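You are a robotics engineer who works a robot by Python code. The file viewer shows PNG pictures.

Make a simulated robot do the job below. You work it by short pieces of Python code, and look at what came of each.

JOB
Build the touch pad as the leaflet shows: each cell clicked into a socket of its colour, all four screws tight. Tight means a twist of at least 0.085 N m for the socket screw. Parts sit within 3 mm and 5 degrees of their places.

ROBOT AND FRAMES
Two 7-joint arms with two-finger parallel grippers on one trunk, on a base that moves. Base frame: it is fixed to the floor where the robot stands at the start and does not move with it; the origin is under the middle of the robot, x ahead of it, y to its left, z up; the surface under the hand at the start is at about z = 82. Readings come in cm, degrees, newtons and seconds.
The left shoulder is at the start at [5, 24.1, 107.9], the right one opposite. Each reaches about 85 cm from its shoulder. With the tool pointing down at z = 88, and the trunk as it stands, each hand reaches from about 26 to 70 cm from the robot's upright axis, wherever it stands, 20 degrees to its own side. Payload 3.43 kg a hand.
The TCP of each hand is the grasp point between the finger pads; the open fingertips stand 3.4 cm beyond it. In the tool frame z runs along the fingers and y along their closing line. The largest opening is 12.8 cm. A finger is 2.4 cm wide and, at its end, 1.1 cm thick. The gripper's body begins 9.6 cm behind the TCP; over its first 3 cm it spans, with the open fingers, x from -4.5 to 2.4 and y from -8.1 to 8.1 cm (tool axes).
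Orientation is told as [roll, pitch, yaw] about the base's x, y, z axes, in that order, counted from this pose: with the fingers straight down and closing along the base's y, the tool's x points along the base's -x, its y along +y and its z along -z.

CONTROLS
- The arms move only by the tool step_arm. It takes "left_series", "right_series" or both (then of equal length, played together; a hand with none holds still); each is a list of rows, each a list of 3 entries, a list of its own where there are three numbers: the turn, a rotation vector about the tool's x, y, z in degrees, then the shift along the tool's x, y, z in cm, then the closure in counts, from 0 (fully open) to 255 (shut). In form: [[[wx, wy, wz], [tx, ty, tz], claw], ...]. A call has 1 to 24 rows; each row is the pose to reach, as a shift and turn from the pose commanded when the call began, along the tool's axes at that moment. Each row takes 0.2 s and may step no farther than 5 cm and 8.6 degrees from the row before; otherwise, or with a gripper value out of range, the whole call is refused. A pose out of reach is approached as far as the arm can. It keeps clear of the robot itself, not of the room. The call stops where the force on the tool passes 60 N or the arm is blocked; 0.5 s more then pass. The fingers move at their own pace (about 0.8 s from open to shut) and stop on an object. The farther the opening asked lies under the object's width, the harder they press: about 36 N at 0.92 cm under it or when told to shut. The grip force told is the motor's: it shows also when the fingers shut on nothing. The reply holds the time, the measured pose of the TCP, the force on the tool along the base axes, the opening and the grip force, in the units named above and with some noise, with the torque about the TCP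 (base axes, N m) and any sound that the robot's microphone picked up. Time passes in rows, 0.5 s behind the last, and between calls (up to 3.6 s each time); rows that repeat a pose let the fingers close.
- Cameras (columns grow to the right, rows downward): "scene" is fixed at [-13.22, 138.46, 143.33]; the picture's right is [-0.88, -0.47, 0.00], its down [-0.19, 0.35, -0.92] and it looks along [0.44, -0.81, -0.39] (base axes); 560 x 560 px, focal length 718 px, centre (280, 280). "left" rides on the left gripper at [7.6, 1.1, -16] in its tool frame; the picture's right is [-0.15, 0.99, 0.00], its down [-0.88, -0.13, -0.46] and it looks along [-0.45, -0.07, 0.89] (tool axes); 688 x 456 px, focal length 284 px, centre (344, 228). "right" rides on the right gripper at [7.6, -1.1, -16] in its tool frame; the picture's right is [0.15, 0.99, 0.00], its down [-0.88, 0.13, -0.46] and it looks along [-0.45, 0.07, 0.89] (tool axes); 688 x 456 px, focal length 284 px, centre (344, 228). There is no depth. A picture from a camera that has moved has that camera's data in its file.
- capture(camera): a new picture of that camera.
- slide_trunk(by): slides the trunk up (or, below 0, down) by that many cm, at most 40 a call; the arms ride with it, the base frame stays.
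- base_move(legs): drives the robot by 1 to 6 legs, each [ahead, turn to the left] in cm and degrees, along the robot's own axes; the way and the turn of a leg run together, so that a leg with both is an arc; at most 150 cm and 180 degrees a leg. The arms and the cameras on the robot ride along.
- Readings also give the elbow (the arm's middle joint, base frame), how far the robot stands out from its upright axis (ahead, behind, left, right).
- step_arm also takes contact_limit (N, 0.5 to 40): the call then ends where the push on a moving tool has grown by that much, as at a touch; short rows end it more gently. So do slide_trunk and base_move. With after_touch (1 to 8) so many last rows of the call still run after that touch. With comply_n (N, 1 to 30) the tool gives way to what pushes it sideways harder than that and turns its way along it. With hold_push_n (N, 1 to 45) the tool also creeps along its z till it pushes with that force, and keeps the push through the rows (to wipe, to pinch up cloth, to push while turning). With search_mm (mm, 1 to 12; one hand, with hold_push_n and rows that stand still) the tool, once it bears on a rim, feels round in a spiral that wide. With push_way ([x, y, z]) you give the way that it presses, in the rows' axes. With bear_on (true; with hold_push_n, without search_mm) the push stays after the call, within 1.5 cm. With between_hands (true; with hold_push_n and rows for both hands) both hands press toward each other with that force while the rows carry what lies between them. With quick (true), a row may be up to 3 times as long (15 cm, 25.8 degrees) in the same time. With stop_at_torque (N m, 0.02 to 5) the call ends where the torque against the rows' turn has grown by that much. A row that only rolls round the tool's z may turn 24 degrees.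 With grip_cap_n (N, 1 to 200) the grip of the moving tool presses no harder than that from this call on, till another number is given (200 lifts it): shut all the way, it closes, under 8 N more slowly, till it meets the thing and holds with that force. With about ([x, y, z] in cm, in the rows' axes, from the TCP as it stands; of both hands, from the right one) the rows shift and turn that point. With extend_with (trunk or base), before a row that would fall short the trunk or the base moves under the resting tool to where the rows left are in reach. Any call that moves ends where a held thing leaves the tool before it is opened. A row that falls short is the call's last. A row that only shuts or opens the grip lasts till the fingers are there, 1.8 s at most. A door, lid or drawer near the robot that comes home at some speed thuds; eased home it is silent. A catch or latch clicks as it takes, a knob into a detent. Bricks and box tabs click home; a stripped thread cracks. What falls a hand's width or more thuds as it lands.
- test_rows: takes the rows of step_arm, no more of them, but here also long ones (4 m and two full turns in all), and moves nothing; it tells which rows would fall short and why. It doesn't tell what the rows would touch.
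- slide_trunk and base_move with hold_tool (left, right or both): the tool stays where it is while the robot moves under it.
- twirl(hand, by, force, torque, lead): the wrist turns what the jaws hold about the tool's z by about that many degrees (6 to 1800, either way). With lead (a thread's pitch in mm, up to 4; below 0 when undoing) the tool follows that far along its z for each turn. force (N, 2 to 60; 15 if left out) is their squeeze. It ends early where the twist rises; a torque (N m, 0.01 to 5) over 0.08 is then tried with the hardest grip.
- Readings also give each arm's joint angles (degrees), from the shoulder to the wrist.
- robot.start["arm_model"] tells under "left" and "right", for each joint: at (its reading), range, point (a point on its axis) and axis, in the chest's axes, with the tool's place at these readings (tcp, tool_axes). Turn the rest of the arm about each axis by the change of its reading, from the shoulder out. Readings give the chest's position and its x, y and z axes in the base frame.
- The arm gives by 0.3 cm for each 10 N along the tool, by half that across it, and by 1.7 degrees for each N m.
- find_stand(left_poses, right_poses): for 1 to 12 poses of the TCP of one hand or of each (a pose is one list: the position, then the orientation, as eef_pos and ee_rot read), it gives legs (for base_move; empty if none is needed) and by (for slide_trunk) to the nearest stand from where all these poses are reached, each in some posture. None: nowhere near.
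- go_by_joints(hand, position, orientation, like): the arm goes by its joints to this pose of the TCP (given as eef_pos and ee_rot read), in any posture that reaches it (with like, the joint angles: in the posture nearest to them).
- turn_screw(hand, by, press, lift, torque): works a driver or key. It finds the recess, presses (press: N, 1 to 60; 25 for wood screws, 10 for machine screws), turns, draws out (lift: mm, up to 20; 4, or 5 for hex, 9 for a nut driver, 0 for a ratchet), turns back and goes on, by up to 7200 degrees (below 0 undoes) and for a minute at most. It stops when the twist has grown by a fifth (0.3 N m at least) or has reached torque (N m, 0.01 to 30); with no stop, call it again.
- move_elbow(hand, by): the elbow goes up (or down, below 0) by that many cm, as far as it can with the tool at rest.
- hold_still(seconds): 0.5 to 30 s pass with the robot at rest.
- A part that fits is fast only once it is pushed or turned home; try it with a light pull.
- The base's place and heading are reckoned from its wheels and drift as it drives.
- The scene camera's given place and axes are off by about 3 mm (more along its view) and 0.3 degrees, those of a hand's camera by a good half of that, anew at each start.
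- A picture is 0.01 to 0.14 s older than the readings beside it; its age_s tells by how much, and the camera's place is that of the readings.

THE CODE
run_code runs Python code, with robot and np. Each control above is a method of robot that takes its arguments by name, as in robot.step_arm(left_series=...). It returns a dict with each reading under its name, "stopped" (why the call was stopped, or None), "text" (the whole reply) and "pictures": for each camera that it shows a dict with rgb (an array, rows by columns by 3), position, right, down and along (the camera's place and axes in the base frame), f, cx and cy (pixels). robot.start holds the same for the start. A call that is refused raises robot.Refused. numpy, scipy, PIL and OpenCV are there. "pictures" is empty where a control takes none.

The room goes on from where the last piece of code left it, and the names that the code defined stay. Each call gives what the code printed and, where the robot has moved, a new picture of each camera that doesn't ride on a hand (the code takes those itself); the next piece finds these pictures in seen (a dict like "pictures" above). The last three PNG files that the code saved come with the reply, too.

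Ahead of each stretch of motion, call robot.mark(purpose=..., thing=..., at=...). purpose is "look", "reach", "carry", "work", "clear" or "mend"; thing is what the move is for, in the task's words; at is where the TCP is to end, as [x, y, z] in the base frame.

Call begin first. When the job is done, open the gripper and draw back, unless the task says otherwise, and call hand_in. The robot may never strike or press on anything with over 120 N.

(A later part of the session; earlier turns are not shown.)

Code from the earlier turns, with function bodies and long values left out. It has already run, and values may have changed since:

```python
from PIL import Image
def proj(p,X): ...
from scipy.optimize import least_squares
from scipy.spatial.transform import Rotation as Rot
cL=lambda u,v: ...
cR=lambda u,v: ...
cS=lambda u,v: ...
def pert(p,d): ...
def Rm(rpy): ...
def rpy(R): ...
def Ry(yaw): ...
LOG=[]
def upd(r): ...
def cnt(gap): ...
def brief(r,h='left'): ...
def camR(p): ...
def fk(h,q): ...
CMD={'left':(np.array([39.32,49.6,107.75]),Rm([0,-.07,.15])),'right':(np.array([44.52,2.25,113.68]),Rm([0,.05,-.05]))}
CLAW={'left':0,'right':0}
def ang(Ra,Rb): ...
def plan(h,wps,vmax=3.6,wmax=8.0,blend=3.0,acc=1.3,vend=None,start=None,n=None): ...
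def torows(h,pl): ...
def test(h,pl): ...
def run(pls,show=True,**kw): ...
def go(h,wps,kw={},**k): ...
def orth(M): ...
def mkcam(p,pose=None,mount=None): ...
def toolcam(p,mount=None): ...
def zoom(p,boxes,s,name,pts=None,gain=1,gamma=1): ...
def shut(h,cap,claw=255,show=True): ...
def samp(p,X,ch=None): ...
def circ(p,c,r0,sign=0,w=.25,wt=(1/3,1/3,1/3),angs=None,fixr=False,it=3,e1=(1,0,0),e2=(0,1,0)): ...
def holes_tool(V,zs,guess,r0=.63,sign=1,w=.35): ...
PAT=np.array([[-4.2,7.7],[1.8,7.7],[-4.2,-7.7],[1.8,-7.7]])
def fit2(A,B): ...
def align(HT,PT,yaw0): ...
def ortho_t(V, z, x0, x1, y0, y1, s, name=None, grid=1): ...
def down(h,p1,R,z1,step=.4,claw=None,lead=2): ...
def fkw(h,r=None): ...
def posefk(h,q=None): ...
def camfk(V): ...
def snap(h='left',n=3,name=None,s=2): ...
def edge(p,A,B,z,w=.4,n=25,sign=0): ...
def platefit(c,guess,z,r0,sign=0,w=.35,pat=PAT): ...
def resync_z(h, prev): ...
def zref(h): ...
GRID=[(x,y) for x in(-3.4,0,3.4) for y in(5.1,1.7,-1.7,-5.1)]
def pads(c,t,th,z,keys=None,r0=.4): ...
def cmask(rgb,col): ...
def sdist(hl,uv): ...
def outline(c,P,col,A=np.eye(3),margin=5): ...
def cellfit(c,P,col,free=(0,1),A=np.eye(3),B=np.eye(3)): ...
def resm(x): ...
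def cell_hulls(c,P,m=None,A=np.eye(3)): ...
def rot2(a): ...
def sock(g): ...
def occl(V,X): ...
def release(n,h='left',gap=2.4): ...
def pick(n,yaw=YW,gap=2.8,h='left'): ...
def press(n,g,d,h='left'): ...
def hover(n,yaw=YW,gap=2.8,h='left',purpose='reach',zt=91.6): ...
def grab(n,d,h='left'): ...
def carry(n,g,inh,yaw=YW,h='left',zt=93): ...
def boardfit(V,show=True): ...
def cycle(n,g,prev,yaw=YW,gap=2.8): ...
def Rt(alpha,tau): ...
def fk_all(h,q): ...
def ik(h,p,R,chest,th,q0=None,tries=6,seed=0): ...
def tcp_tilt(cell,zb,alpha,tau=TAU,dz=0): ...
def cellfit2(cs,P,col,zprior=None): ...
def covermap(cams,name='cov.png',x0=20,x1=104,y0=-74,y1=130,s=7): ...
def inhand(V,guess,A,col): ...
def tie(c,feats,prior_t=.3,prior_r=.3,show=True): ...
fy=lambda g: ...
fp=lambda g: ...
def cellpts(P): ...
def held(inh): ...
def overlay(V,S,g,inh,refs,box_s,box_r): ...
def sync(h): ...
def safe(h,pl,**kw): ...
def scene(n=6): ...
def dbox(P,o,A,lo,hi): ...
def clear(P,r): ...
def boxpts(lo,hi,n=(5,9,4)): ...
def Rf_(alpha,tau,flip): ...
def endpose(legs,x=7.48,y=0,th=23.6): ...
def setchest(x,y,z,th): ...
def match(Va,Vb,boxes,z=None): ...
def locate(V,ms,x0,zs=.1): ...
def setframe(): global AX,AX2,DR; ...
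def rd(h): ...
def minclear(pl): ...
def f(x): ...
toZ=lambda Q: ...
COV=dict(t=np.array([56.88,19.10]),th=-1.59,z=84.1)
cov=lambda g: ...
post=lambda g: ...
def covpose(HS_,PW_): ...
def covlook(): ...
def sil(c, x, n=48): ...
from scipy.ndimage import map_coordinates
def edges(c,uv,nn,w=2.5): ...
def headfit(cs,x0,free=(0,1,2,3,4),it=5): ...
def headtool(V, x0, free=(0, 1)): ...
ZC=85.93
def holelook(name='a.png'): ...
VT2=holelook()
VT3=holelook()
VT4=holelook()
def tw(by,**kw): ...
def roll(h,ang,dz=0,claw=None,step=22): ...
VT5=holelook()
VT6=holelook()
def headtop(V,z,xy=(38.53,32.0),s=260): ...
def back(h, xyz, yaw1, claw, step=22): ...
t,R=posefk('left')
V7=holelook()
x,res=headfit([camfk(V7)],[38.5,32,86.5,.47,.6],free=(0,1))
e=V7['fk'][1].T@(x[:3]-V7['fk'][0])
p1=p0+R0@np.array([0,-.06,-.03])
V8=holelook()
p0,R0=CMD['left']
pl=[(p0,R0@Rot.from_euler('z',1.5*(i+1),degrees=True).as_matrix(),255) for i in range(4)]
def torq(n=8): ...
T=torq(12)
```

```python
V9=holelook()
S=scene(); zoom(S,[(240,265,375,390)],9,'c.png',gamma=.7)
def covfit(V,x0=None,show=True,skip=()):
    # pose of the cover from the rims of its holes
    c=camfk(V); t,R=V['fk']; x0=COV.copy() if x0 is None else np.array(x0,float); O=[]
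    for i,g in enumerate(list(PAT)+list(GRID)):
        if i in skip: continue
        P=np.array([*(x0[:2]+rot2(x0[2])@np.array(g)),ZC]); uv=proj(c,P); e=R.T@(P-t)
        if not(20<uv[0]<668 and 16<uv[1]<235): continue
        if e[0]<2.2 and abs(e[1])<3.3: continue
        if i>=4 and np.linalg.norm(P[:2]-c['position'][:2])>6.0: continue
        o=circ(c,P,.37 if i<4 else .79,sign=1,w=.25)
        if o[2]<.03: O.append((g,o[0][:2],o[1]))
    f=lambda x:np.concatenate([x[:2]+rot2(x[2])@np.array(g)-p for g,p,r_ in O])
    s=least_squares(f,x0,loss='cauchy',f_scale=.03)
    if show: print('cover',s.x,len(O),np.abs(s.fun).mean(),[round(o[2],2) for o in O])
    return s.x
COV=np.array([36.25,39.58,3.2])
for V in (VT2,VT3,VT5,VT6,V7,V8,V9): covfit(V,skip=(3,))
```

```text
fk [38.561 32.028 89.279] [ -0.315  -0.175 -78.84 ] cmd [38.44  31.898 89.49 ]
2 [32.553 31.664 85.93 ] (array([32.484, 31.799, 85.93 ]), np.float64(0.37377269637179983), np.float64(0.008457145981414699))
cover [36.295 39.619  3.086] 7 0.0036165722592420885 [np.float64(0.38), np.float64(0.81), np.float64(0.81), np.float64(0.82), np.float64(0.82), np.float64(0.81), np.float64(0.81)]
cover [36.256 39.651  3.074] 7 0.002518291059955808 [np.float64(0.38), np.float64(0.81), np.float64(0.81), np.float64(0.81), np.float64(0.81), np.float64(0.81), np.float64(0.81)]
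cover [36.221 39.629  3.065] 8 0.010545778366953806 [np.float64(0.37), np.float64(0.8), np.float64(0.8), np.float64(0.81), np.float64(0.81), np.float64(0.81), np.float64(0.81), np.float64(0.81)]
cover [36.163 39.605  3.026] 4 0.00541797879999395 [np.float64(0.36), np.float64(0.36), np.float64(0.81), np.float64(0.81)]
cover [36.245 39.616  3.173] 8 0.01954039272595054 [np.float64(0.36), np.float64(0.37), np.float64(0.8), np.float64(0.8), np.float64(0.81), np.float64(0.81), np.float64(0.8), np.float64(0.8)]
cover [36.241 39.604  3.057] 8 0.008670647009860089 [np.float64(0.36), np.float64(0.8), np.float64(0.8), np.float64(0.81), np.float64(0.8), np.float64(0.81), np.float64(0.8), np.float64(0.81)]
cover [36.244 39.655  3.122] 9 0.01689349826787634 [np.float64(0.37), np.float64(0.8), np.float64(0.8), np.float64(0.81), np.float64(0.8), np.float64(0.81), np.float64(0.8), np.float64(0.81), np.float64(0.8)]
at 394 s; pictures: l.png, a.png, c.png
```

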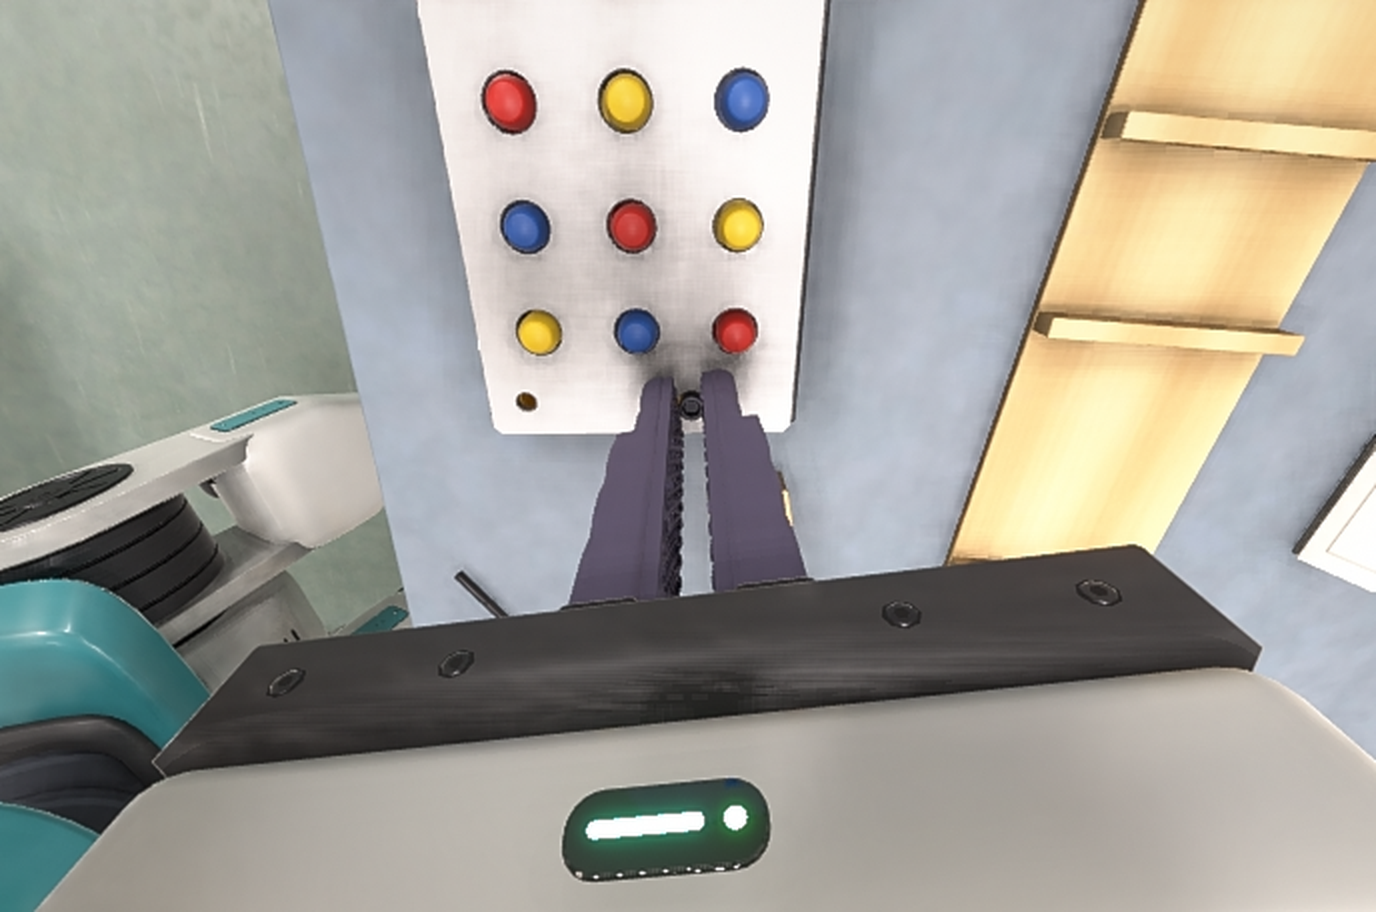

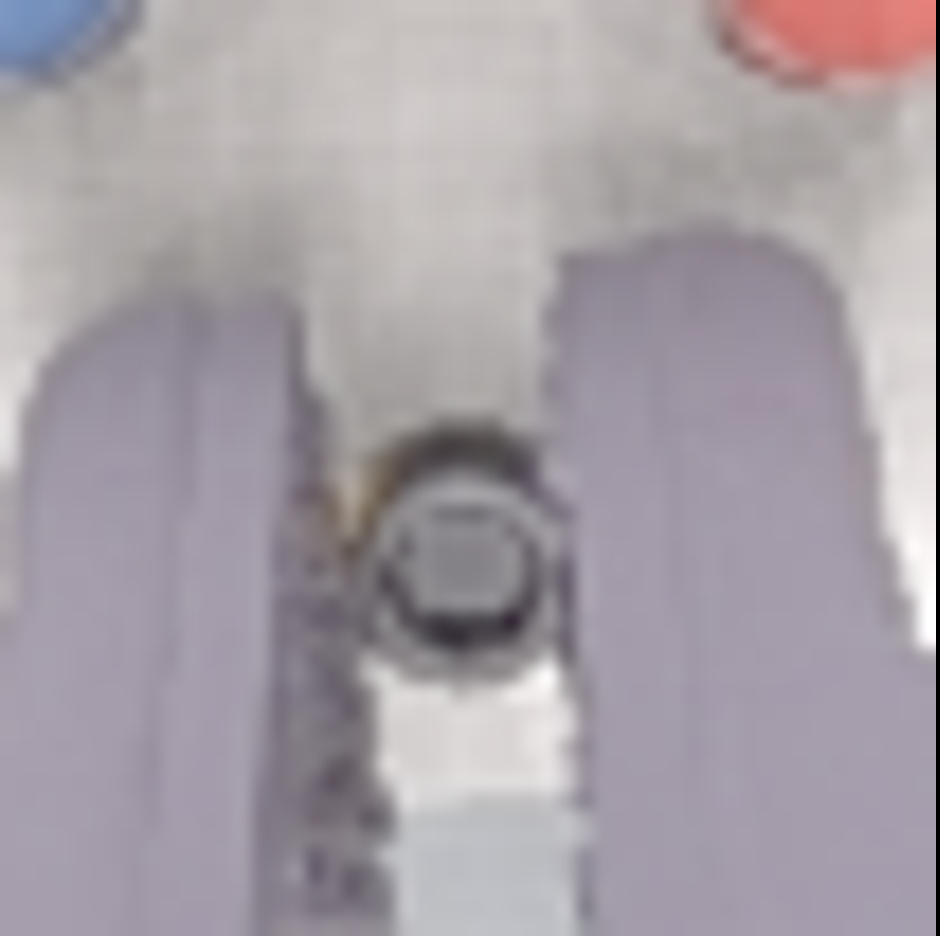

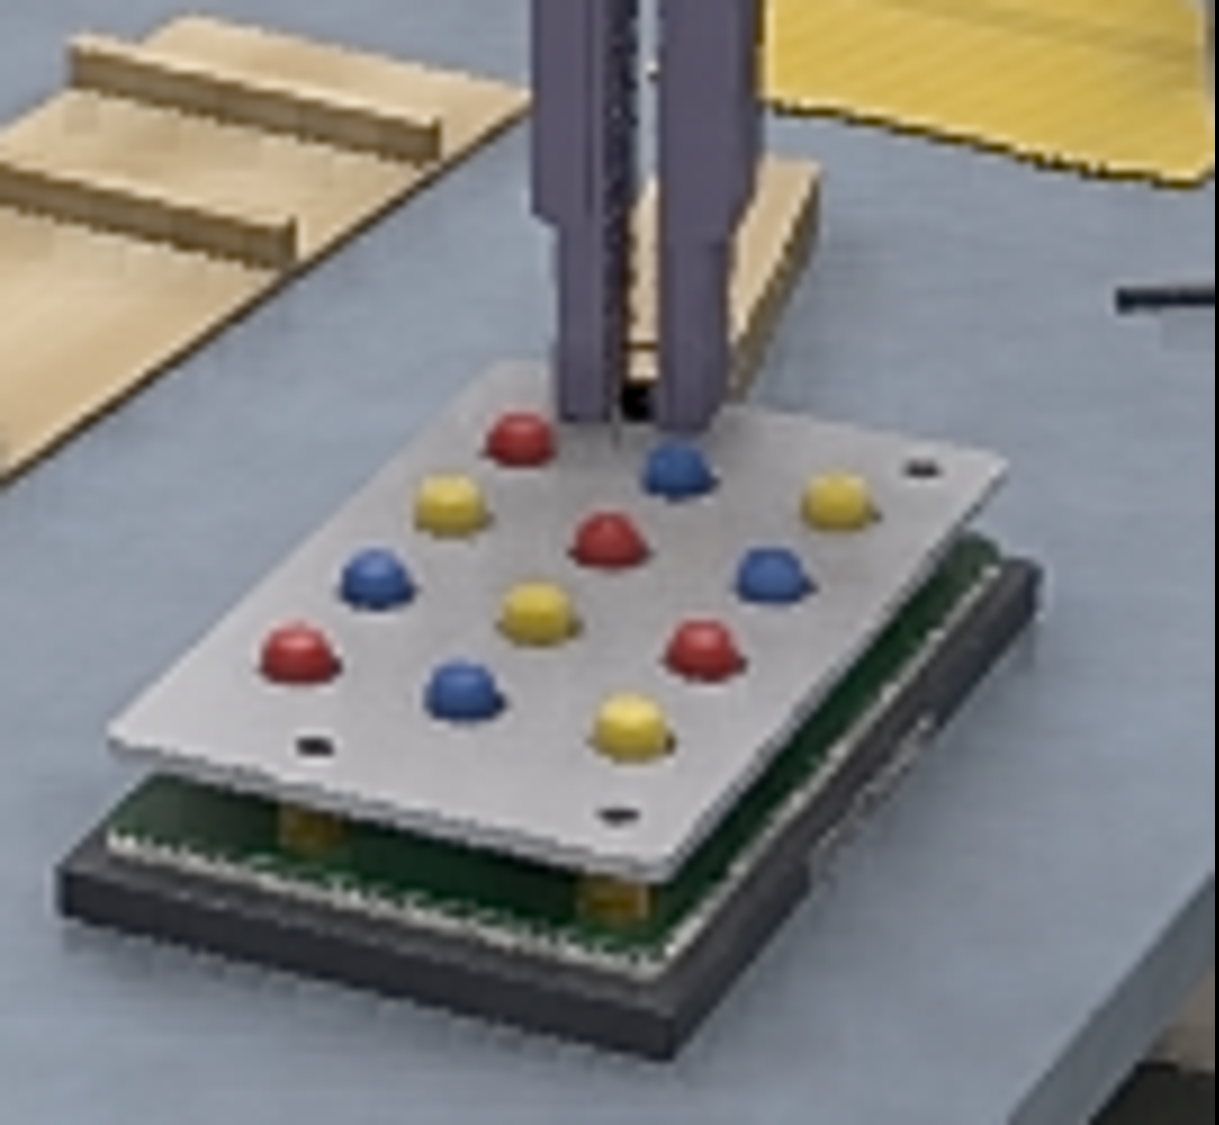

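```python
T=[]
for i in range(4):
    q=upd(robot.hold_still(seconds=0.5)); T.append(q['left_ft_torque']); print(q['clock'],q['left_ft_torque'],q['left_mean force'],q['left_ee_rot'],q['left_joint angles'][6])
print(np.mean(T,0))
Z=np.array([l['left_ft_torque'][2] for l in LOG[-120:] if 'left_ft_torque' in l and l['left_grip_force']<1]); print(len(Z),Z.mean(),Z.std())
ims=[headtop(V,86.5)[0] for V in[VT4,VT5,VT6,V7,V8,V9]]
Image.fromarray(np.hstack(ims).astype(np.uint8)).save('a.png')
```

```text
394.3 [0.0, 0.06, 0.05] [-2.53, -0.75, 0.37] [-0.2, -0.3, -78.6] -36.7
394.8 [-0.04, 0.1, 0.07] [-2.36, -0.98, 0.08] [-0.2, -0.3, -78.6] -36.7
395.3 [-0.08, 0.07, 0.02] [-2.24, -0.96, 0.0] [-0.2, -0.3, -78.6] -36.7
395.8 [-0.05, 0.1, 0.08] [-2.46, -1.27, 0.36] [-0.2, -0.3, -78.6] -36.7
[-0.042  0.083  0.055]
72 0.0019444444444444446 0.018606964712237974
at 396 s; pictures: scene, a.png
```

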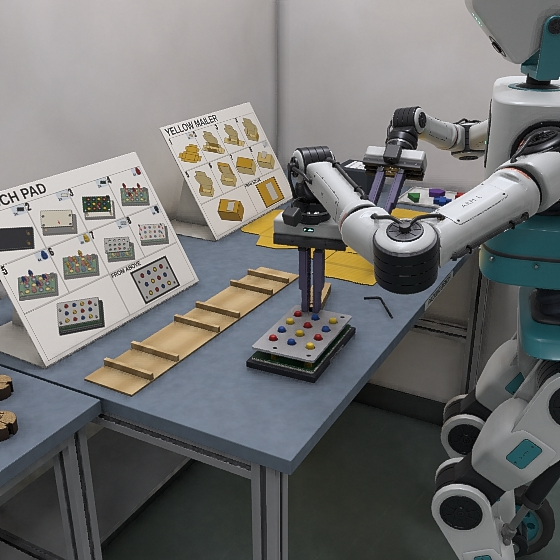

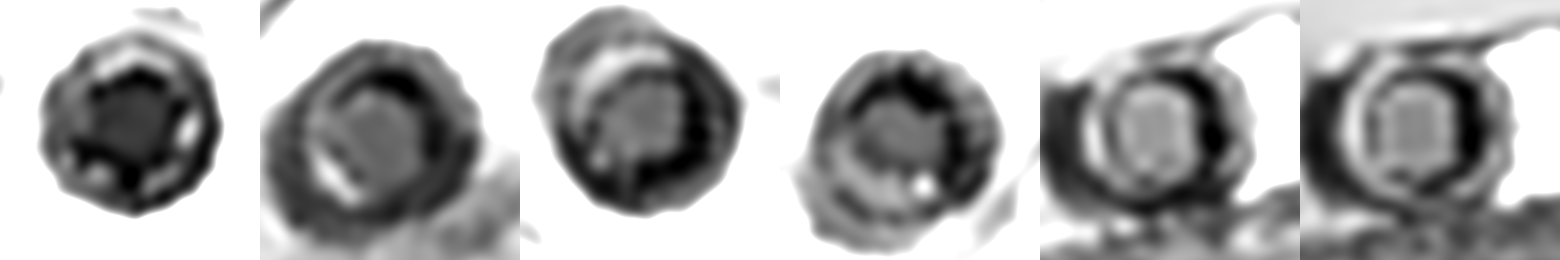

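```python
p0,R0=CMD['left']
pl=[(p0,R0@Rot.from_euler('z',3*(i+1),degrees=True).as_matrix(),255) for i in range(10)]
r=run({'left':pl},stop_at_torque=0.11)
V10=snap('left',n=6)
ims=[headtop(V,86.5)[0] for V in[V8,V9,V10]]
Image.fromarray(np.hstack(ims).astype(np.uint8)).save('a.png')
zoom(V10,[(320,172,372,224)],18,'b.png',gamma=.45)
covfit(V10,skip=(3,))
```

```text
stop: None | t 398.5 | pos [38.17, 32.34, 89.41] rot [0.0, 0.0, -108.4] F [0.2, 0.1, 0.5] T [0.04, -0.02, 0.09] gap 0.85 grip 36.1 q [66.0, 52.4, -64.0, 112.2, 79.0, -101.3, -66.2]
    left joints allow a turn about the tool's z of : [100.0, -240.0]
    stops so far : 1
   meas-cmd [ 0.166  0.118 -0.08 ] [0.    0.    0.321]
cover [36.278 39.641  2.903] 5 0.01629580765162082 [np.float64(0.36), np.float64(0.8), np.float64(0.8), np.float64(0.81), np.float64(0.81)]
at 398 s; pictures: scene, a.png, b.png
```

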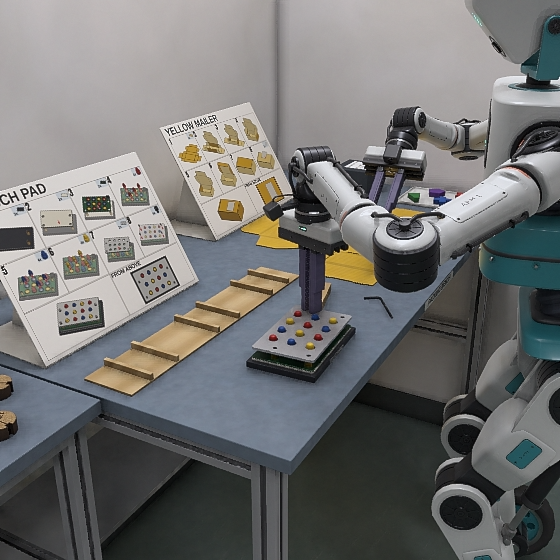

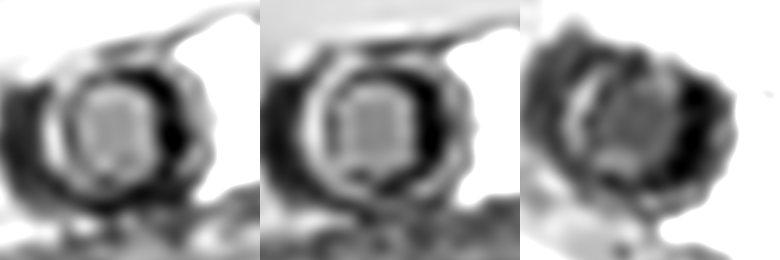

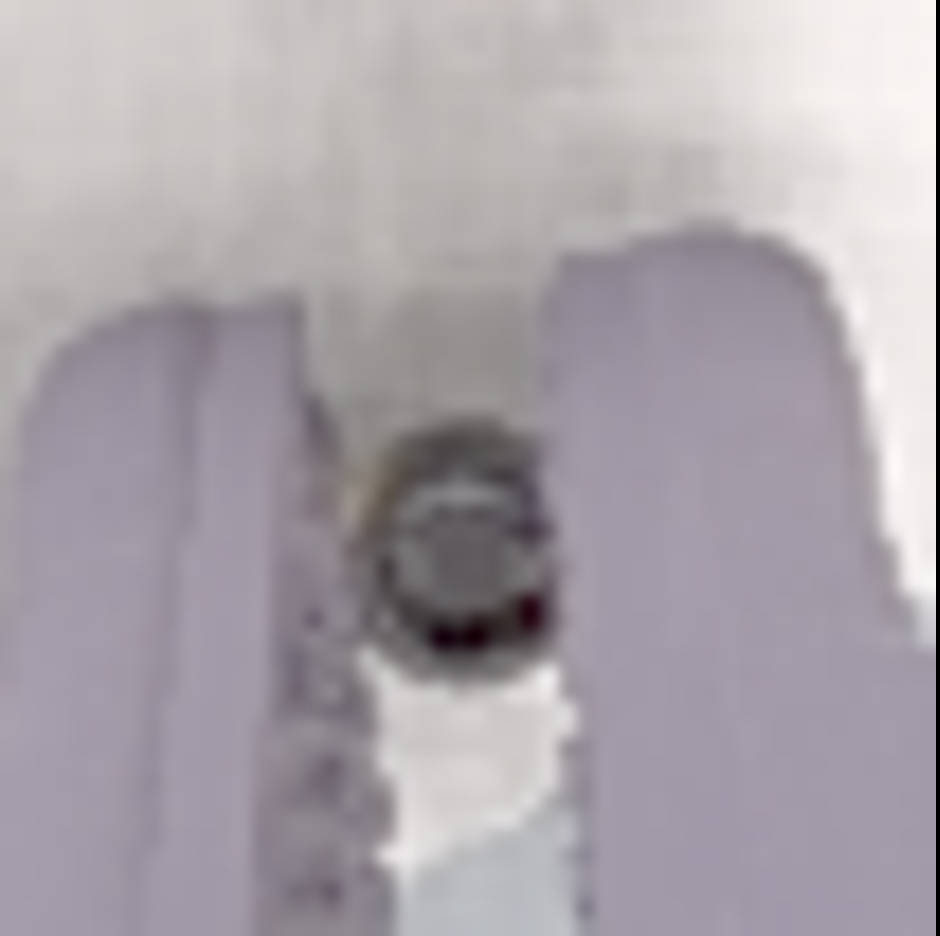

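```python
p0,R0=CMD['left']
pl=[(p0,R0@Rot.from_euler('z',4*(i+1),degrees=True).as_matrix(),255) for i in range(20)]
r=run({'left':pl},stop_at_torque=0.12)
V11=snap('left',n=6,name='l.png')
zoom(V11,[(320,172,372,224)],18,'b.png',gamma=.45)
```

```text
stop: None | t 404.0 | pos [38.13, 32.37, 89.4] rot [0.1, -0.1, 171.5] F [-1.8, 2.8, 0.8] T [0.11, -0.03, 0.1] gap 0.83 grip 36.0 q [68.4, 53.2, -67.5, 112.3, 79.9, -99.2, -146.0]
    left joints allow a turn about the tool's z of : [20.0, -320.0]
    stops so far : 1
   meas-cmd [ 0.126  0.148 -0.09 ] [-0.083  0.115  0.221]
at 404 s; pictures: scene, l.png, b.png
```

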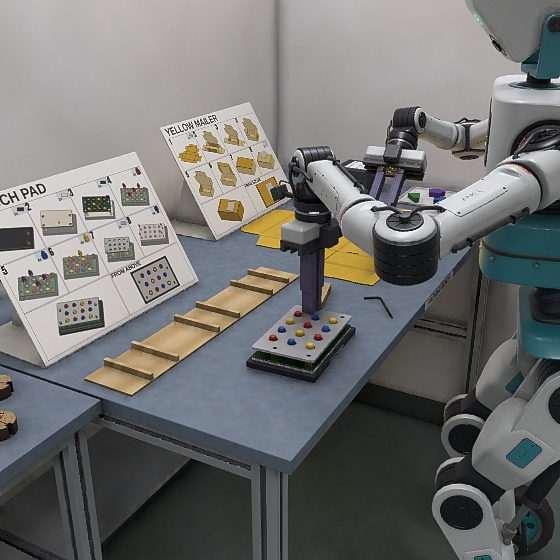

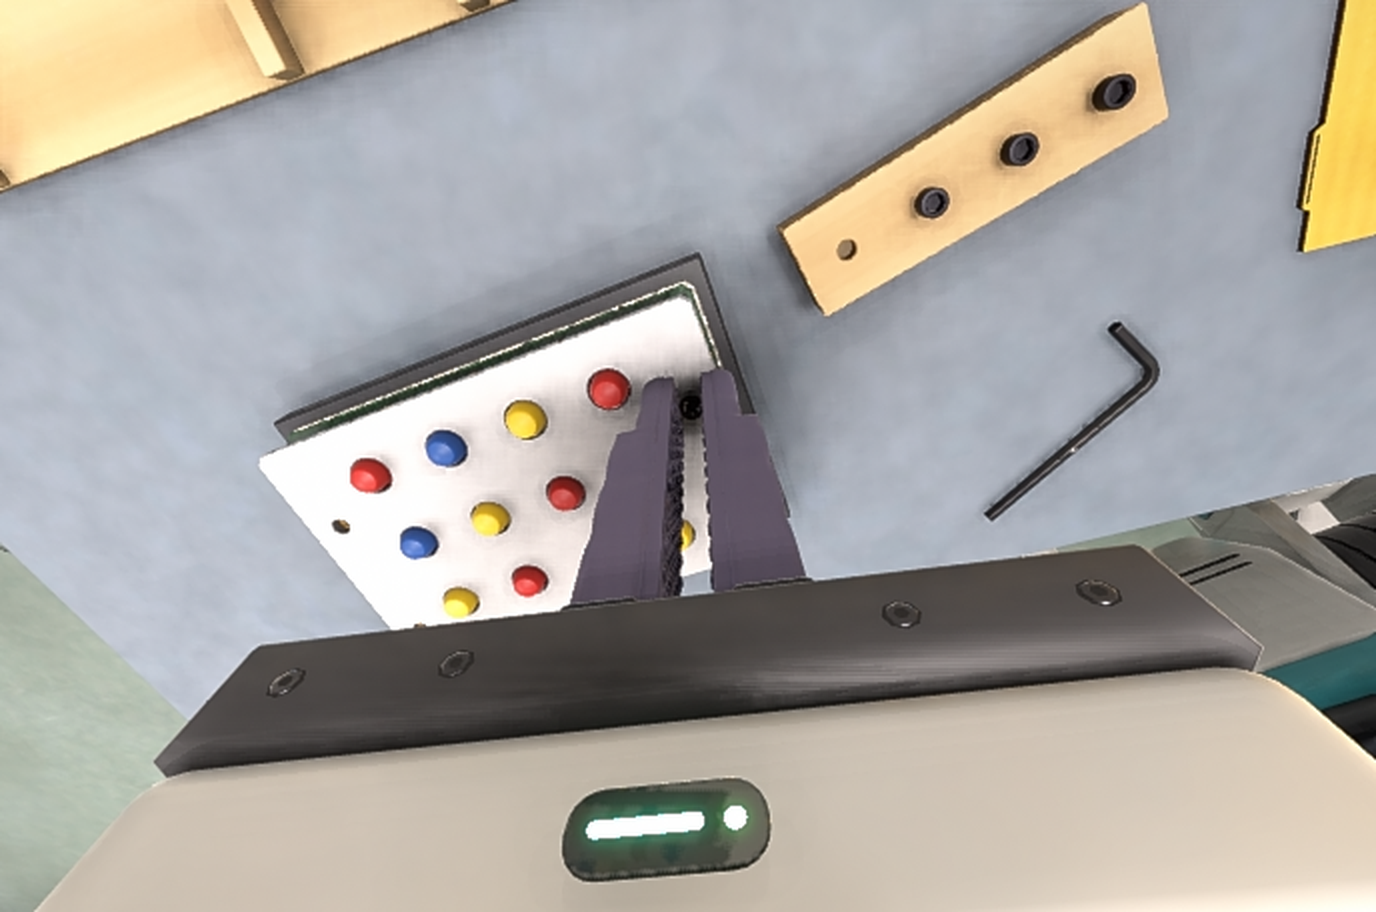

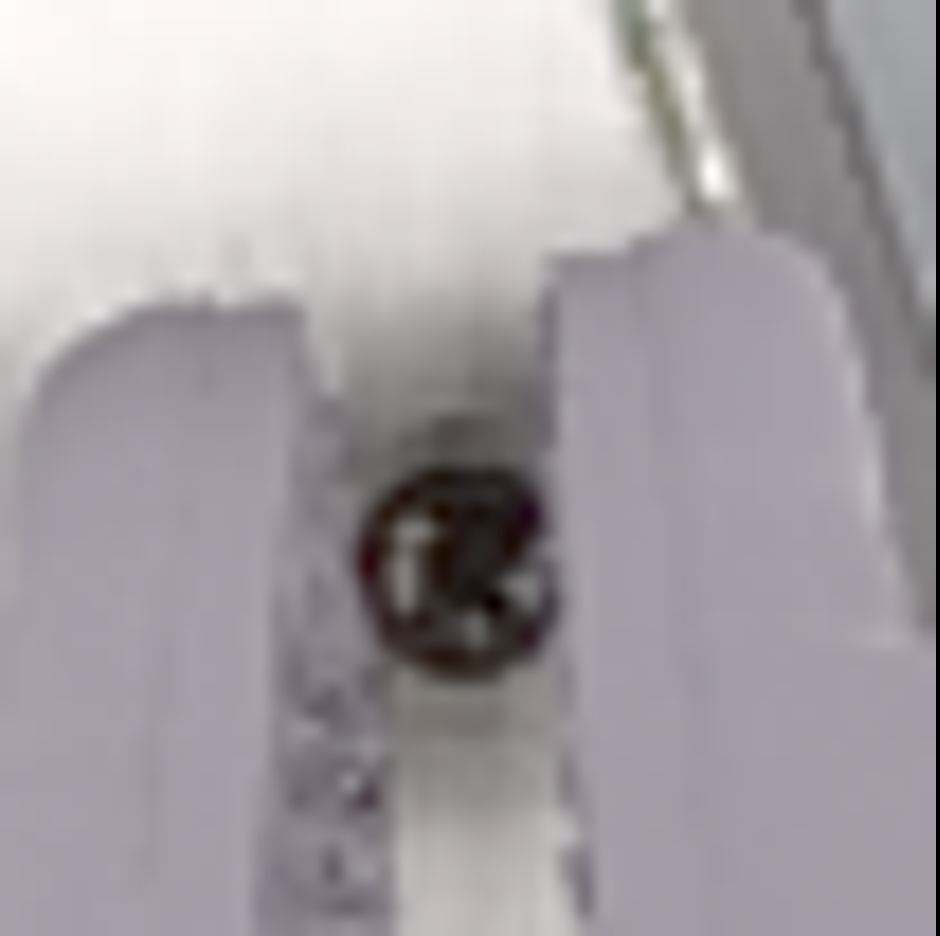

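```python
SC=[None,np.array([42.41,22.25]),np.array([43.15,19.33]),np.array([43.89,16.41])]
def to_screw(i,yaw):
    p0,R0=CMD['left']
    robot.mark(purpose='clear',thing='socket screw',at=[float(p0[0]),float(p0[1]),91.2])
    if CLAW['left']>cnt(1.4): run({'left':[(p0,R0,cnt(1.6))]},grip_cap_n=200,show=False)
    ph=np.array([*SC[i],88.7])
    robot.mark(purpose='reach',thing='socket screw',at=[float(ph[0]),float(ph[1]),87.5])
    y0=rpy(R0)[2]; y0=y0-360 if y0>150 else y0
    pl=plan('left',[((p0[0],p0[1],91.6),R0,cnt(1.6)),((ph[0],ph[1],91.4),Ry(y0+(yaw-y0)*.9),cnt(2.0)),(ph,Ry(yaw),cnt(2.0))],vmax=3.0,blend=1.0,acc=1.2,vend=.5)
    print(len(pl)); return safe('left',pl)
def headerr(V,xy,z=84.43):
    x,res=headfit([camfk(V)],[*xy,z,.47,.6],free=(0,1)); t,R=V['fk']; e=R.T@(x[:3]-t); print('head',x[:3],round(res,2),'tool',e,'fk',t); return x,e
r=to_screw(1,-76)
V=snap('left',name='l.png'); x,e=headerr(V,SC[1]); covfit(V,skip=(3,))
zoom(V,[(315,170,380,235)],14,'a.png',gamma=.5)
c=camfk(V); uv=proj(c,[[38.5,32,86.3],[32.5,31.7,85.9]]); print(uv)
zoom(V,[(int(u)-17,max(0,int(v)-17),int(u)+17,max(0,int(v)-17)+34) for u,v in uv],16,'b.png',gamma=.5)
```

```text
19
stop: None | t 409.1 | pos [42.4, 22.61, 88.71] rot [-0.1, 0.1, -75.6] F [-0.7, -0.2, 0.1] T [0.02, -0.04, -0.02] gap 2.04 grip 0.0 q [73.5, 35.4, -74.3, 104.6, 78.5, -99.0, -22.4]
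    left joints allow a turn about the tool's z of : [150.0, -200.0]
    stops so far : 1
   meas-cmd [0.344 0.001 0.01 ] [ 0.073  0.121 -0.079]
head [42.457 22.12  84.43 ] 0.12 tool [-0.158 -0.169  4.174] fk [42.589 22.317 88.604]
cover [36.297 39.596  3.205] 1 4.1422442365046663e-08 [np.float64(0.36)]
[[287.933  35.846]
 [179.206  31.242]]
at 409 s; pictures: scene, l.png, a.png, b.png
```

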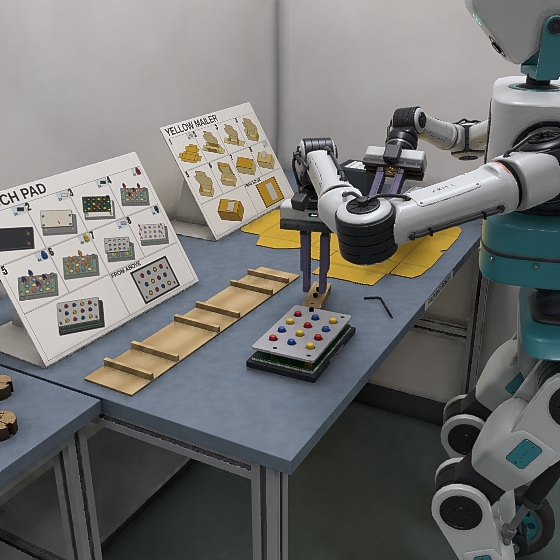

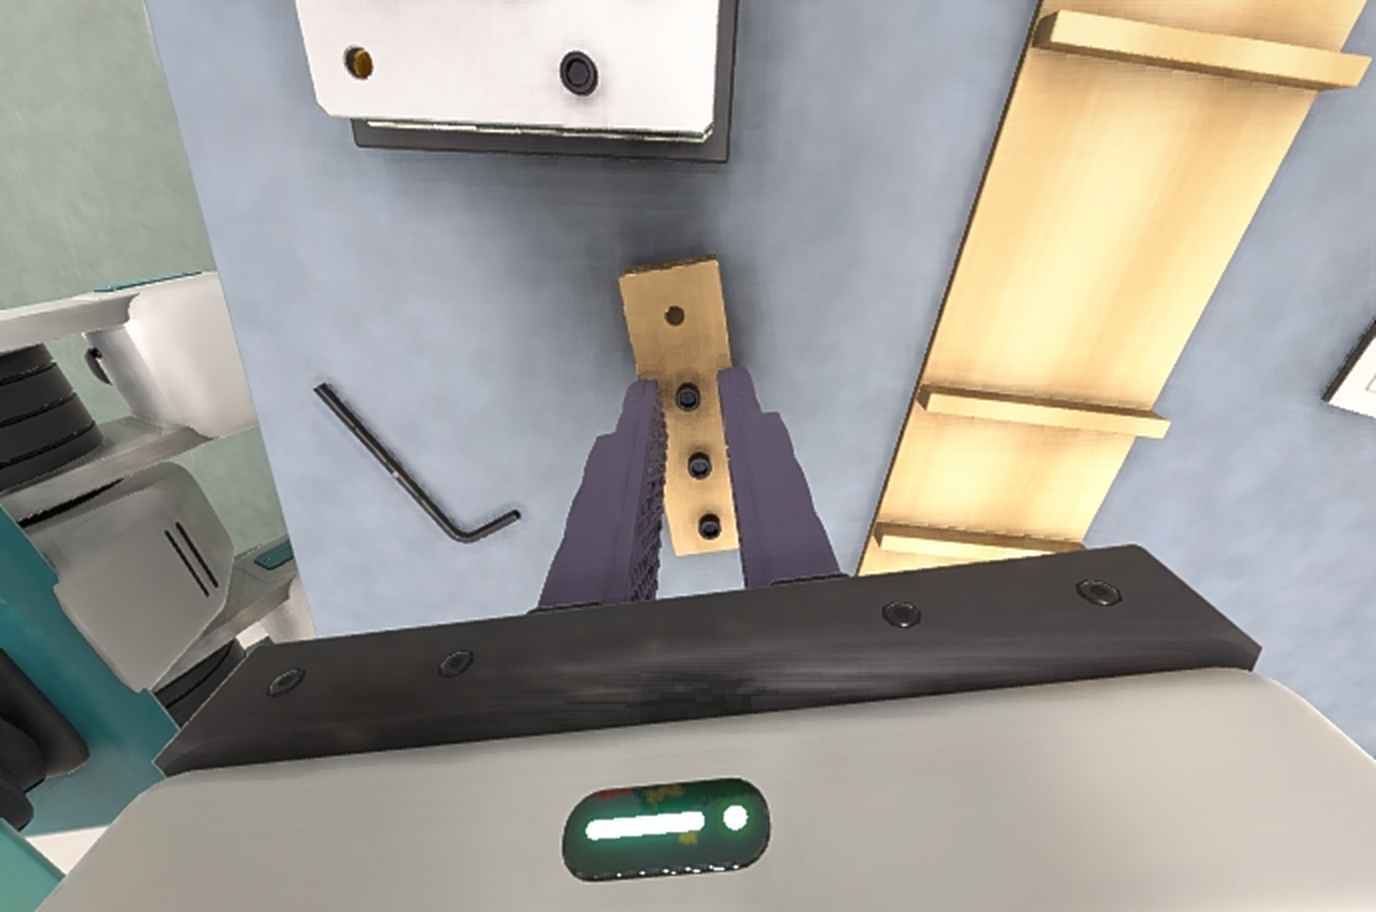

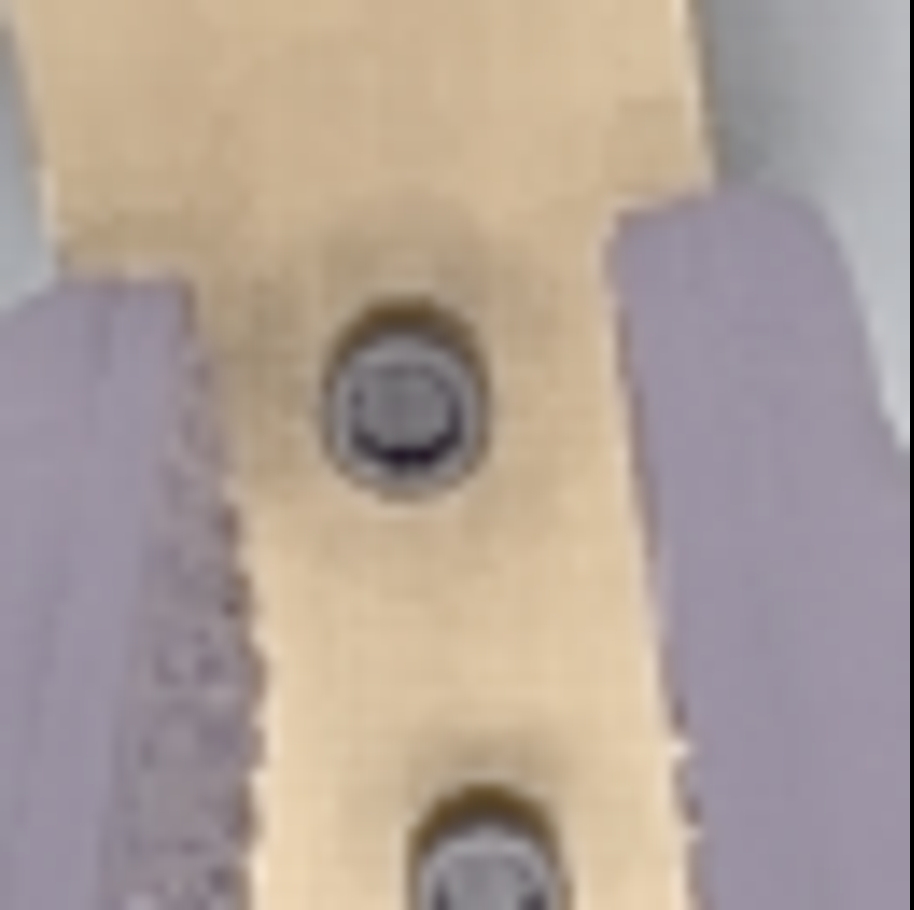

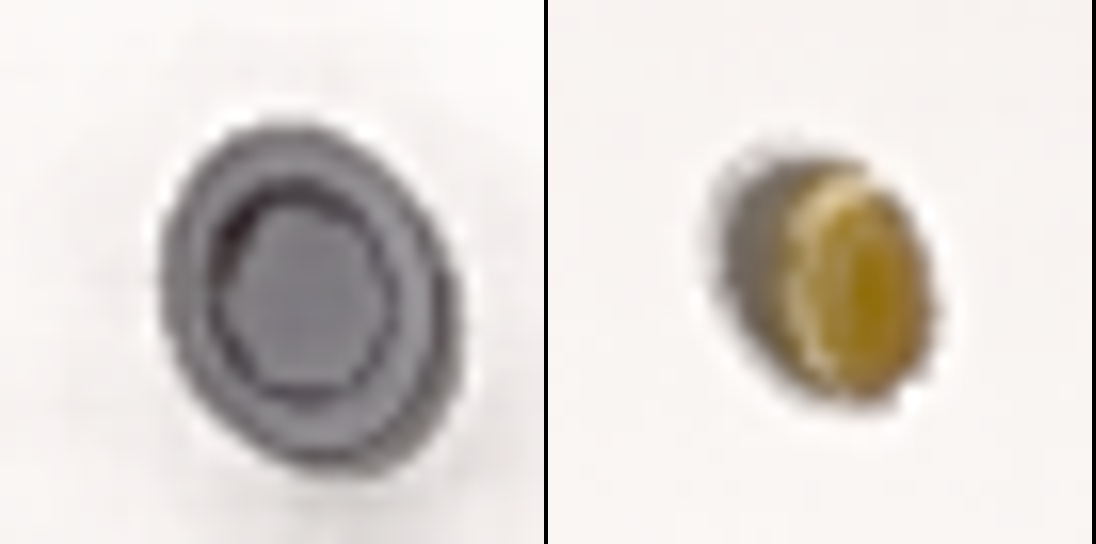

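```python
VB2=V
def hexang(V,xy,z):
    c=camfk(V); x,res=headfit([c],[*xy,z,.47,.6],free=(0,1))
    a=np.radians(np.arange(0,360,3)); rs=np.linspace(.15,.42,55)
    P=np.array([x[0],x[1],z])+rs[None,:,None]*np.stack([np.cos(a),np.sin(a),0*a],1)[:,None,:]
    uv=proj(c,P)-.5; I=map_coordinates(c['rgb'].astype(float).mean(2),[uv[...,1],uv[...,0]],order=3)
    rr=rs[I.argmin(1)]; A=np.stack([np.ones_like(a),np.cos(a),np.sin(a),np.cos(2*a),np.sin(2*a),np.cos(6*a),np.sin(6*a)],1)
    s=least_squares(lambda k:A@k-rr,np.r_[.28,np.zeros(6)],loss='cauchy',f_scale=.02).x
    return round(np.degrees(np.arctan2(s[6],s[5]))/6%60,1),round(np.hypot(s[5],s[6]),3),round(s[0],3)
for n,W in dict(VT3=VT3,VT4=VT4,VT5=VT5,VT6=VT6,V7=V7,V8=V8,V9=V9,V10=V10,V11=V11,now=VB2).items(): print(n,hexang(W,(38.5,32.0),86.8 if n=='VT3' else 86.5))
ims=[headtop(W,86.5)[0] for W in[VT5,V8,V9,V10,VB2]]
Image.fromarray(np.hstack(ims).astype(np.uint8)).save('b.png')
def lower(i,e,z1=87.5):
    p0,R0=CMD['left']; d=R0@np.array([e[0],e[1],0])
    p1=p0+np.array([d[0],d[1],-.5]); pv=zref('left')
    r=run({'left':down('left',p1,R0,z1,step=.25,lead=2,claw=cnt(1.7))},contact_limit=3)
    if r['stopped']: resync_z('left',pv)
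    V=snap('left'); zoom(V,[(315,170,380,235)],14,'a.png',gamma=.5); return (V,)+headerr(V,SC[i])
V,x,e=lower(1,e)
```

```text
VT3 (np.float64(59.3), np.float64(0.003), np.float64(0.254))
VT4 (np.float64(53.3), np.float64(0.007), np.float64(0.206))
VT5 (np.float64(47.0), np.float64(0.028), np.float64(0.283))
VT6 (np.float64(8.0), np.float64(0.003), np.float64(0.285))
V7 (np.float64(6.4), np.float64(0.01), np.float64(0.227))
V8 (np.float64(25.1), np.float64(0.004), np.float64(0.302))
V9 (np.float64(55.0), np.float64(0.003), np.float64(0.268))
V10 (np.float64(44.3), np.float64(0.003), np.float64(0.28))
V11 (np.float64(8.6), np.float64(0.016), np.float64(0.188))
now (np.float64(4.7), np.float64(0.003), np.float64(0.286))
stop: None | t 410.4 | pos [42.26, 22.36, 87.54] rot [-0.2, 0.1, -75.6] F [0.6, -0.4, 0.6] T [0.02, 0.0, 0.01] gap 1.73 grip 0.0 q [72.2, 35.2, -75.1, 104.6, 77.2, -97.9, -22.3]
    left joints allow a turn about the tool's z of : [150.0, -200.0]
    stops so far : 1
   meas-cmd [ 0.328 -0.054  0.04 ] [ 0.049  0.218 -0.079]
head [42.363 22.141 84.43 ] 0.13 tool [ 0.076 -0.016  2.873] fk [42.409 22.071 87.303]
at 410 s; pictures: scene, b.png, a.png
```

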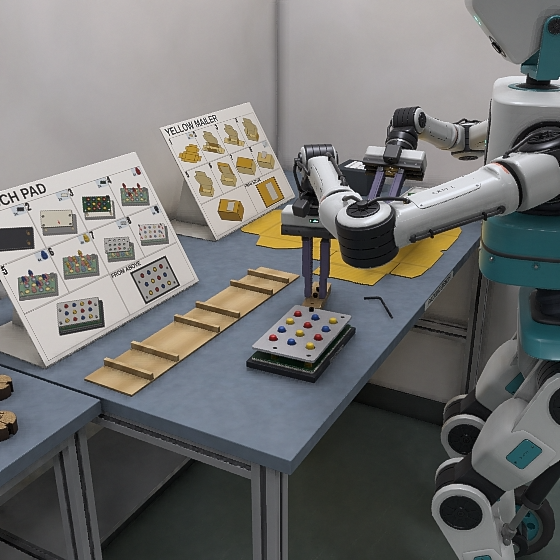

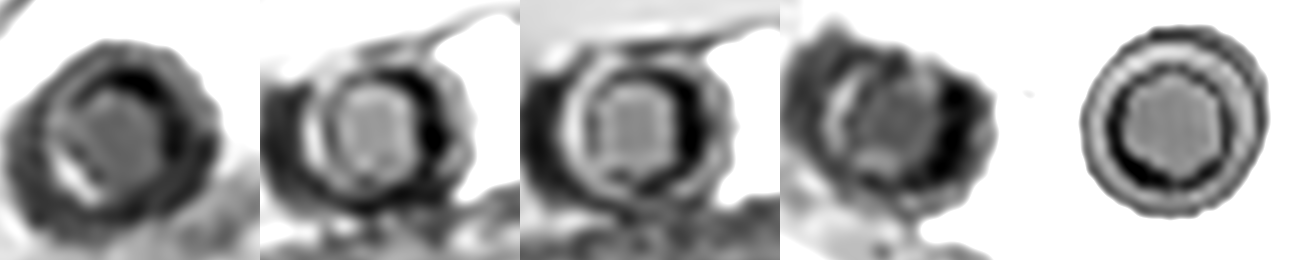

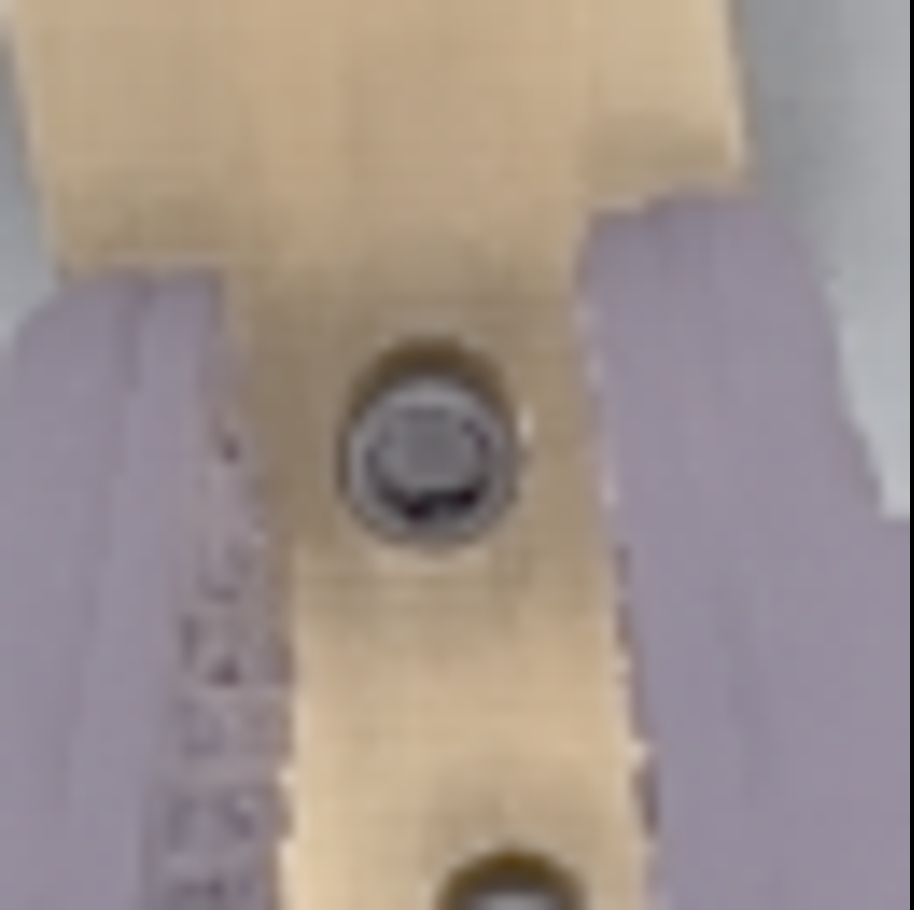

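```python
BOR=np.array([36.30,39.60,3.08])
bore=lambda k:BOR[:2]+rot2(BOR[2])@np.array(PAT[k])
def carry(k,yaw,off=(0,0)):
    p0,R0=CMD['left']; T=bore(k)+np.array(off)
    robot.mark(purpose='carry',thing='socket screw',at=[float(T[0]),float(T[1]),89.8])
    pl=[(p0+np.array([0,0,d]),R0,255) for d in(.3,.8,1.5)]
    pl+=plan('left',[((p0[0],p0[1],92.9),R0,255),((T[0],T[1],92.7),Ry(yaw),255),((T[0],T[1],91.2),Ry(yaw),255)],vmax=3.0,blend=1.3,acc=1.0,vend=.4,start=(pl[-1][0],R0))
    print(len(pl)); return safe('left',pl)
def holeerr(k):
    V=snap('left',name='l.png'); c=camfk(V); t,R=V['fk']; print('fk',t,rpy(R),'cmd',CMD['left'][0])
    x=covfit(V,skip=tuple(DONE)+(k,)); P=np.array([*(x[:2]+rot2(x[2])@np.array(PAT[k])),ZC])
    o=circ(c,P,.37,sign=1,w=.15,angs=np.arange(-100,101,8)+rpy(R)[2]+180,fixr=True)
    print('hole by cover',P,R.T@(P-t),'direct',o,R.T@(o[0]-t))
    zoom(V,[(320,168,372,220)],18,'a.png',gamma=.45)
    return V,R.T@(P-t)
DONE=[3]; COV=np.array([36.245,39.62,3.08])
r=shut('left',25)
r=carry(0,20,off=(-.15,-.05))
V,e=holeerr(0)
p0,R0=CMD['left']
print(test('left',[(np.array([p0[0],p0[1],89.6]),Ry(y),255) for y in np.r_[np.linspace(20,125,6),np.linspace(100,-190,16)]]))
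```

```text
stop: None | t 411.6 | pos [42.27, 22.35, 87.53] rot [-0.2, 0.0, -75.8] F [0.7, 0.2, 0.3] T [0.04, -0.01, 0.01] gap 0.88 grip 23.2 q [72.2, 35.2, -75.1, 104.6, 77.2, -97.9, -22.3]
    left_mean force : [0.31, 0.01, 0.02]
    right_mean force : [0.1, 0.19, -0.05]
    left joints allow a turn about the tool's z of : [150.0, -200.0]
    stops so far : 1
   meas-cmd [ 0.338 -0.064  0.03 ] [-0.048  0.194 -0.279]
22
stop: None | t 416.3 | pos [31.14, 47.23, 91.18] rot [0.2, -0.1, 20.5] F [-0.3, 0.2, -1.0] T [0.04, 0.01, -0.03] gap 0.88 grip 22.7 q [65.7, 79.5, -63.2, 111.6, 86.9, -94.3, 38.4]
    left joints allow a turn about the tool's z of : [210.0, -130.0]
    stops so far : 1
   meas-cmd [ 0.158 -0.049 -0.02 ] [ 0.222 -0.026  0.021]
fk [31.595 47.083 91.177] [ 0.15  -0.037 20.177] cmd [31.542 47.013 91.2  ]
cover [36.29  39.687  3.082] 1 5.9119939166407676e-08 [np.float64(0.36)]
hole by cover [31.682 47.15  85.93 ] [-0.101  0.019  5.247] direct (array([31.614, 47.162, 85.93 ]), 0.37, np.float64(0.00804231094267524)) [-0.041  0.054  5.247]
left hand would fall short: row 21, 22 (row 21: joint 6, 7 at its end (1 is at the shoulder); short by 0.1 cm and 29.0 degrees; another posture of the arm reaches the last pose; with extend_with the robot looks for a place from which the rows are in reach)
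at 416 s; pictures: scene, l.png, a.png
```

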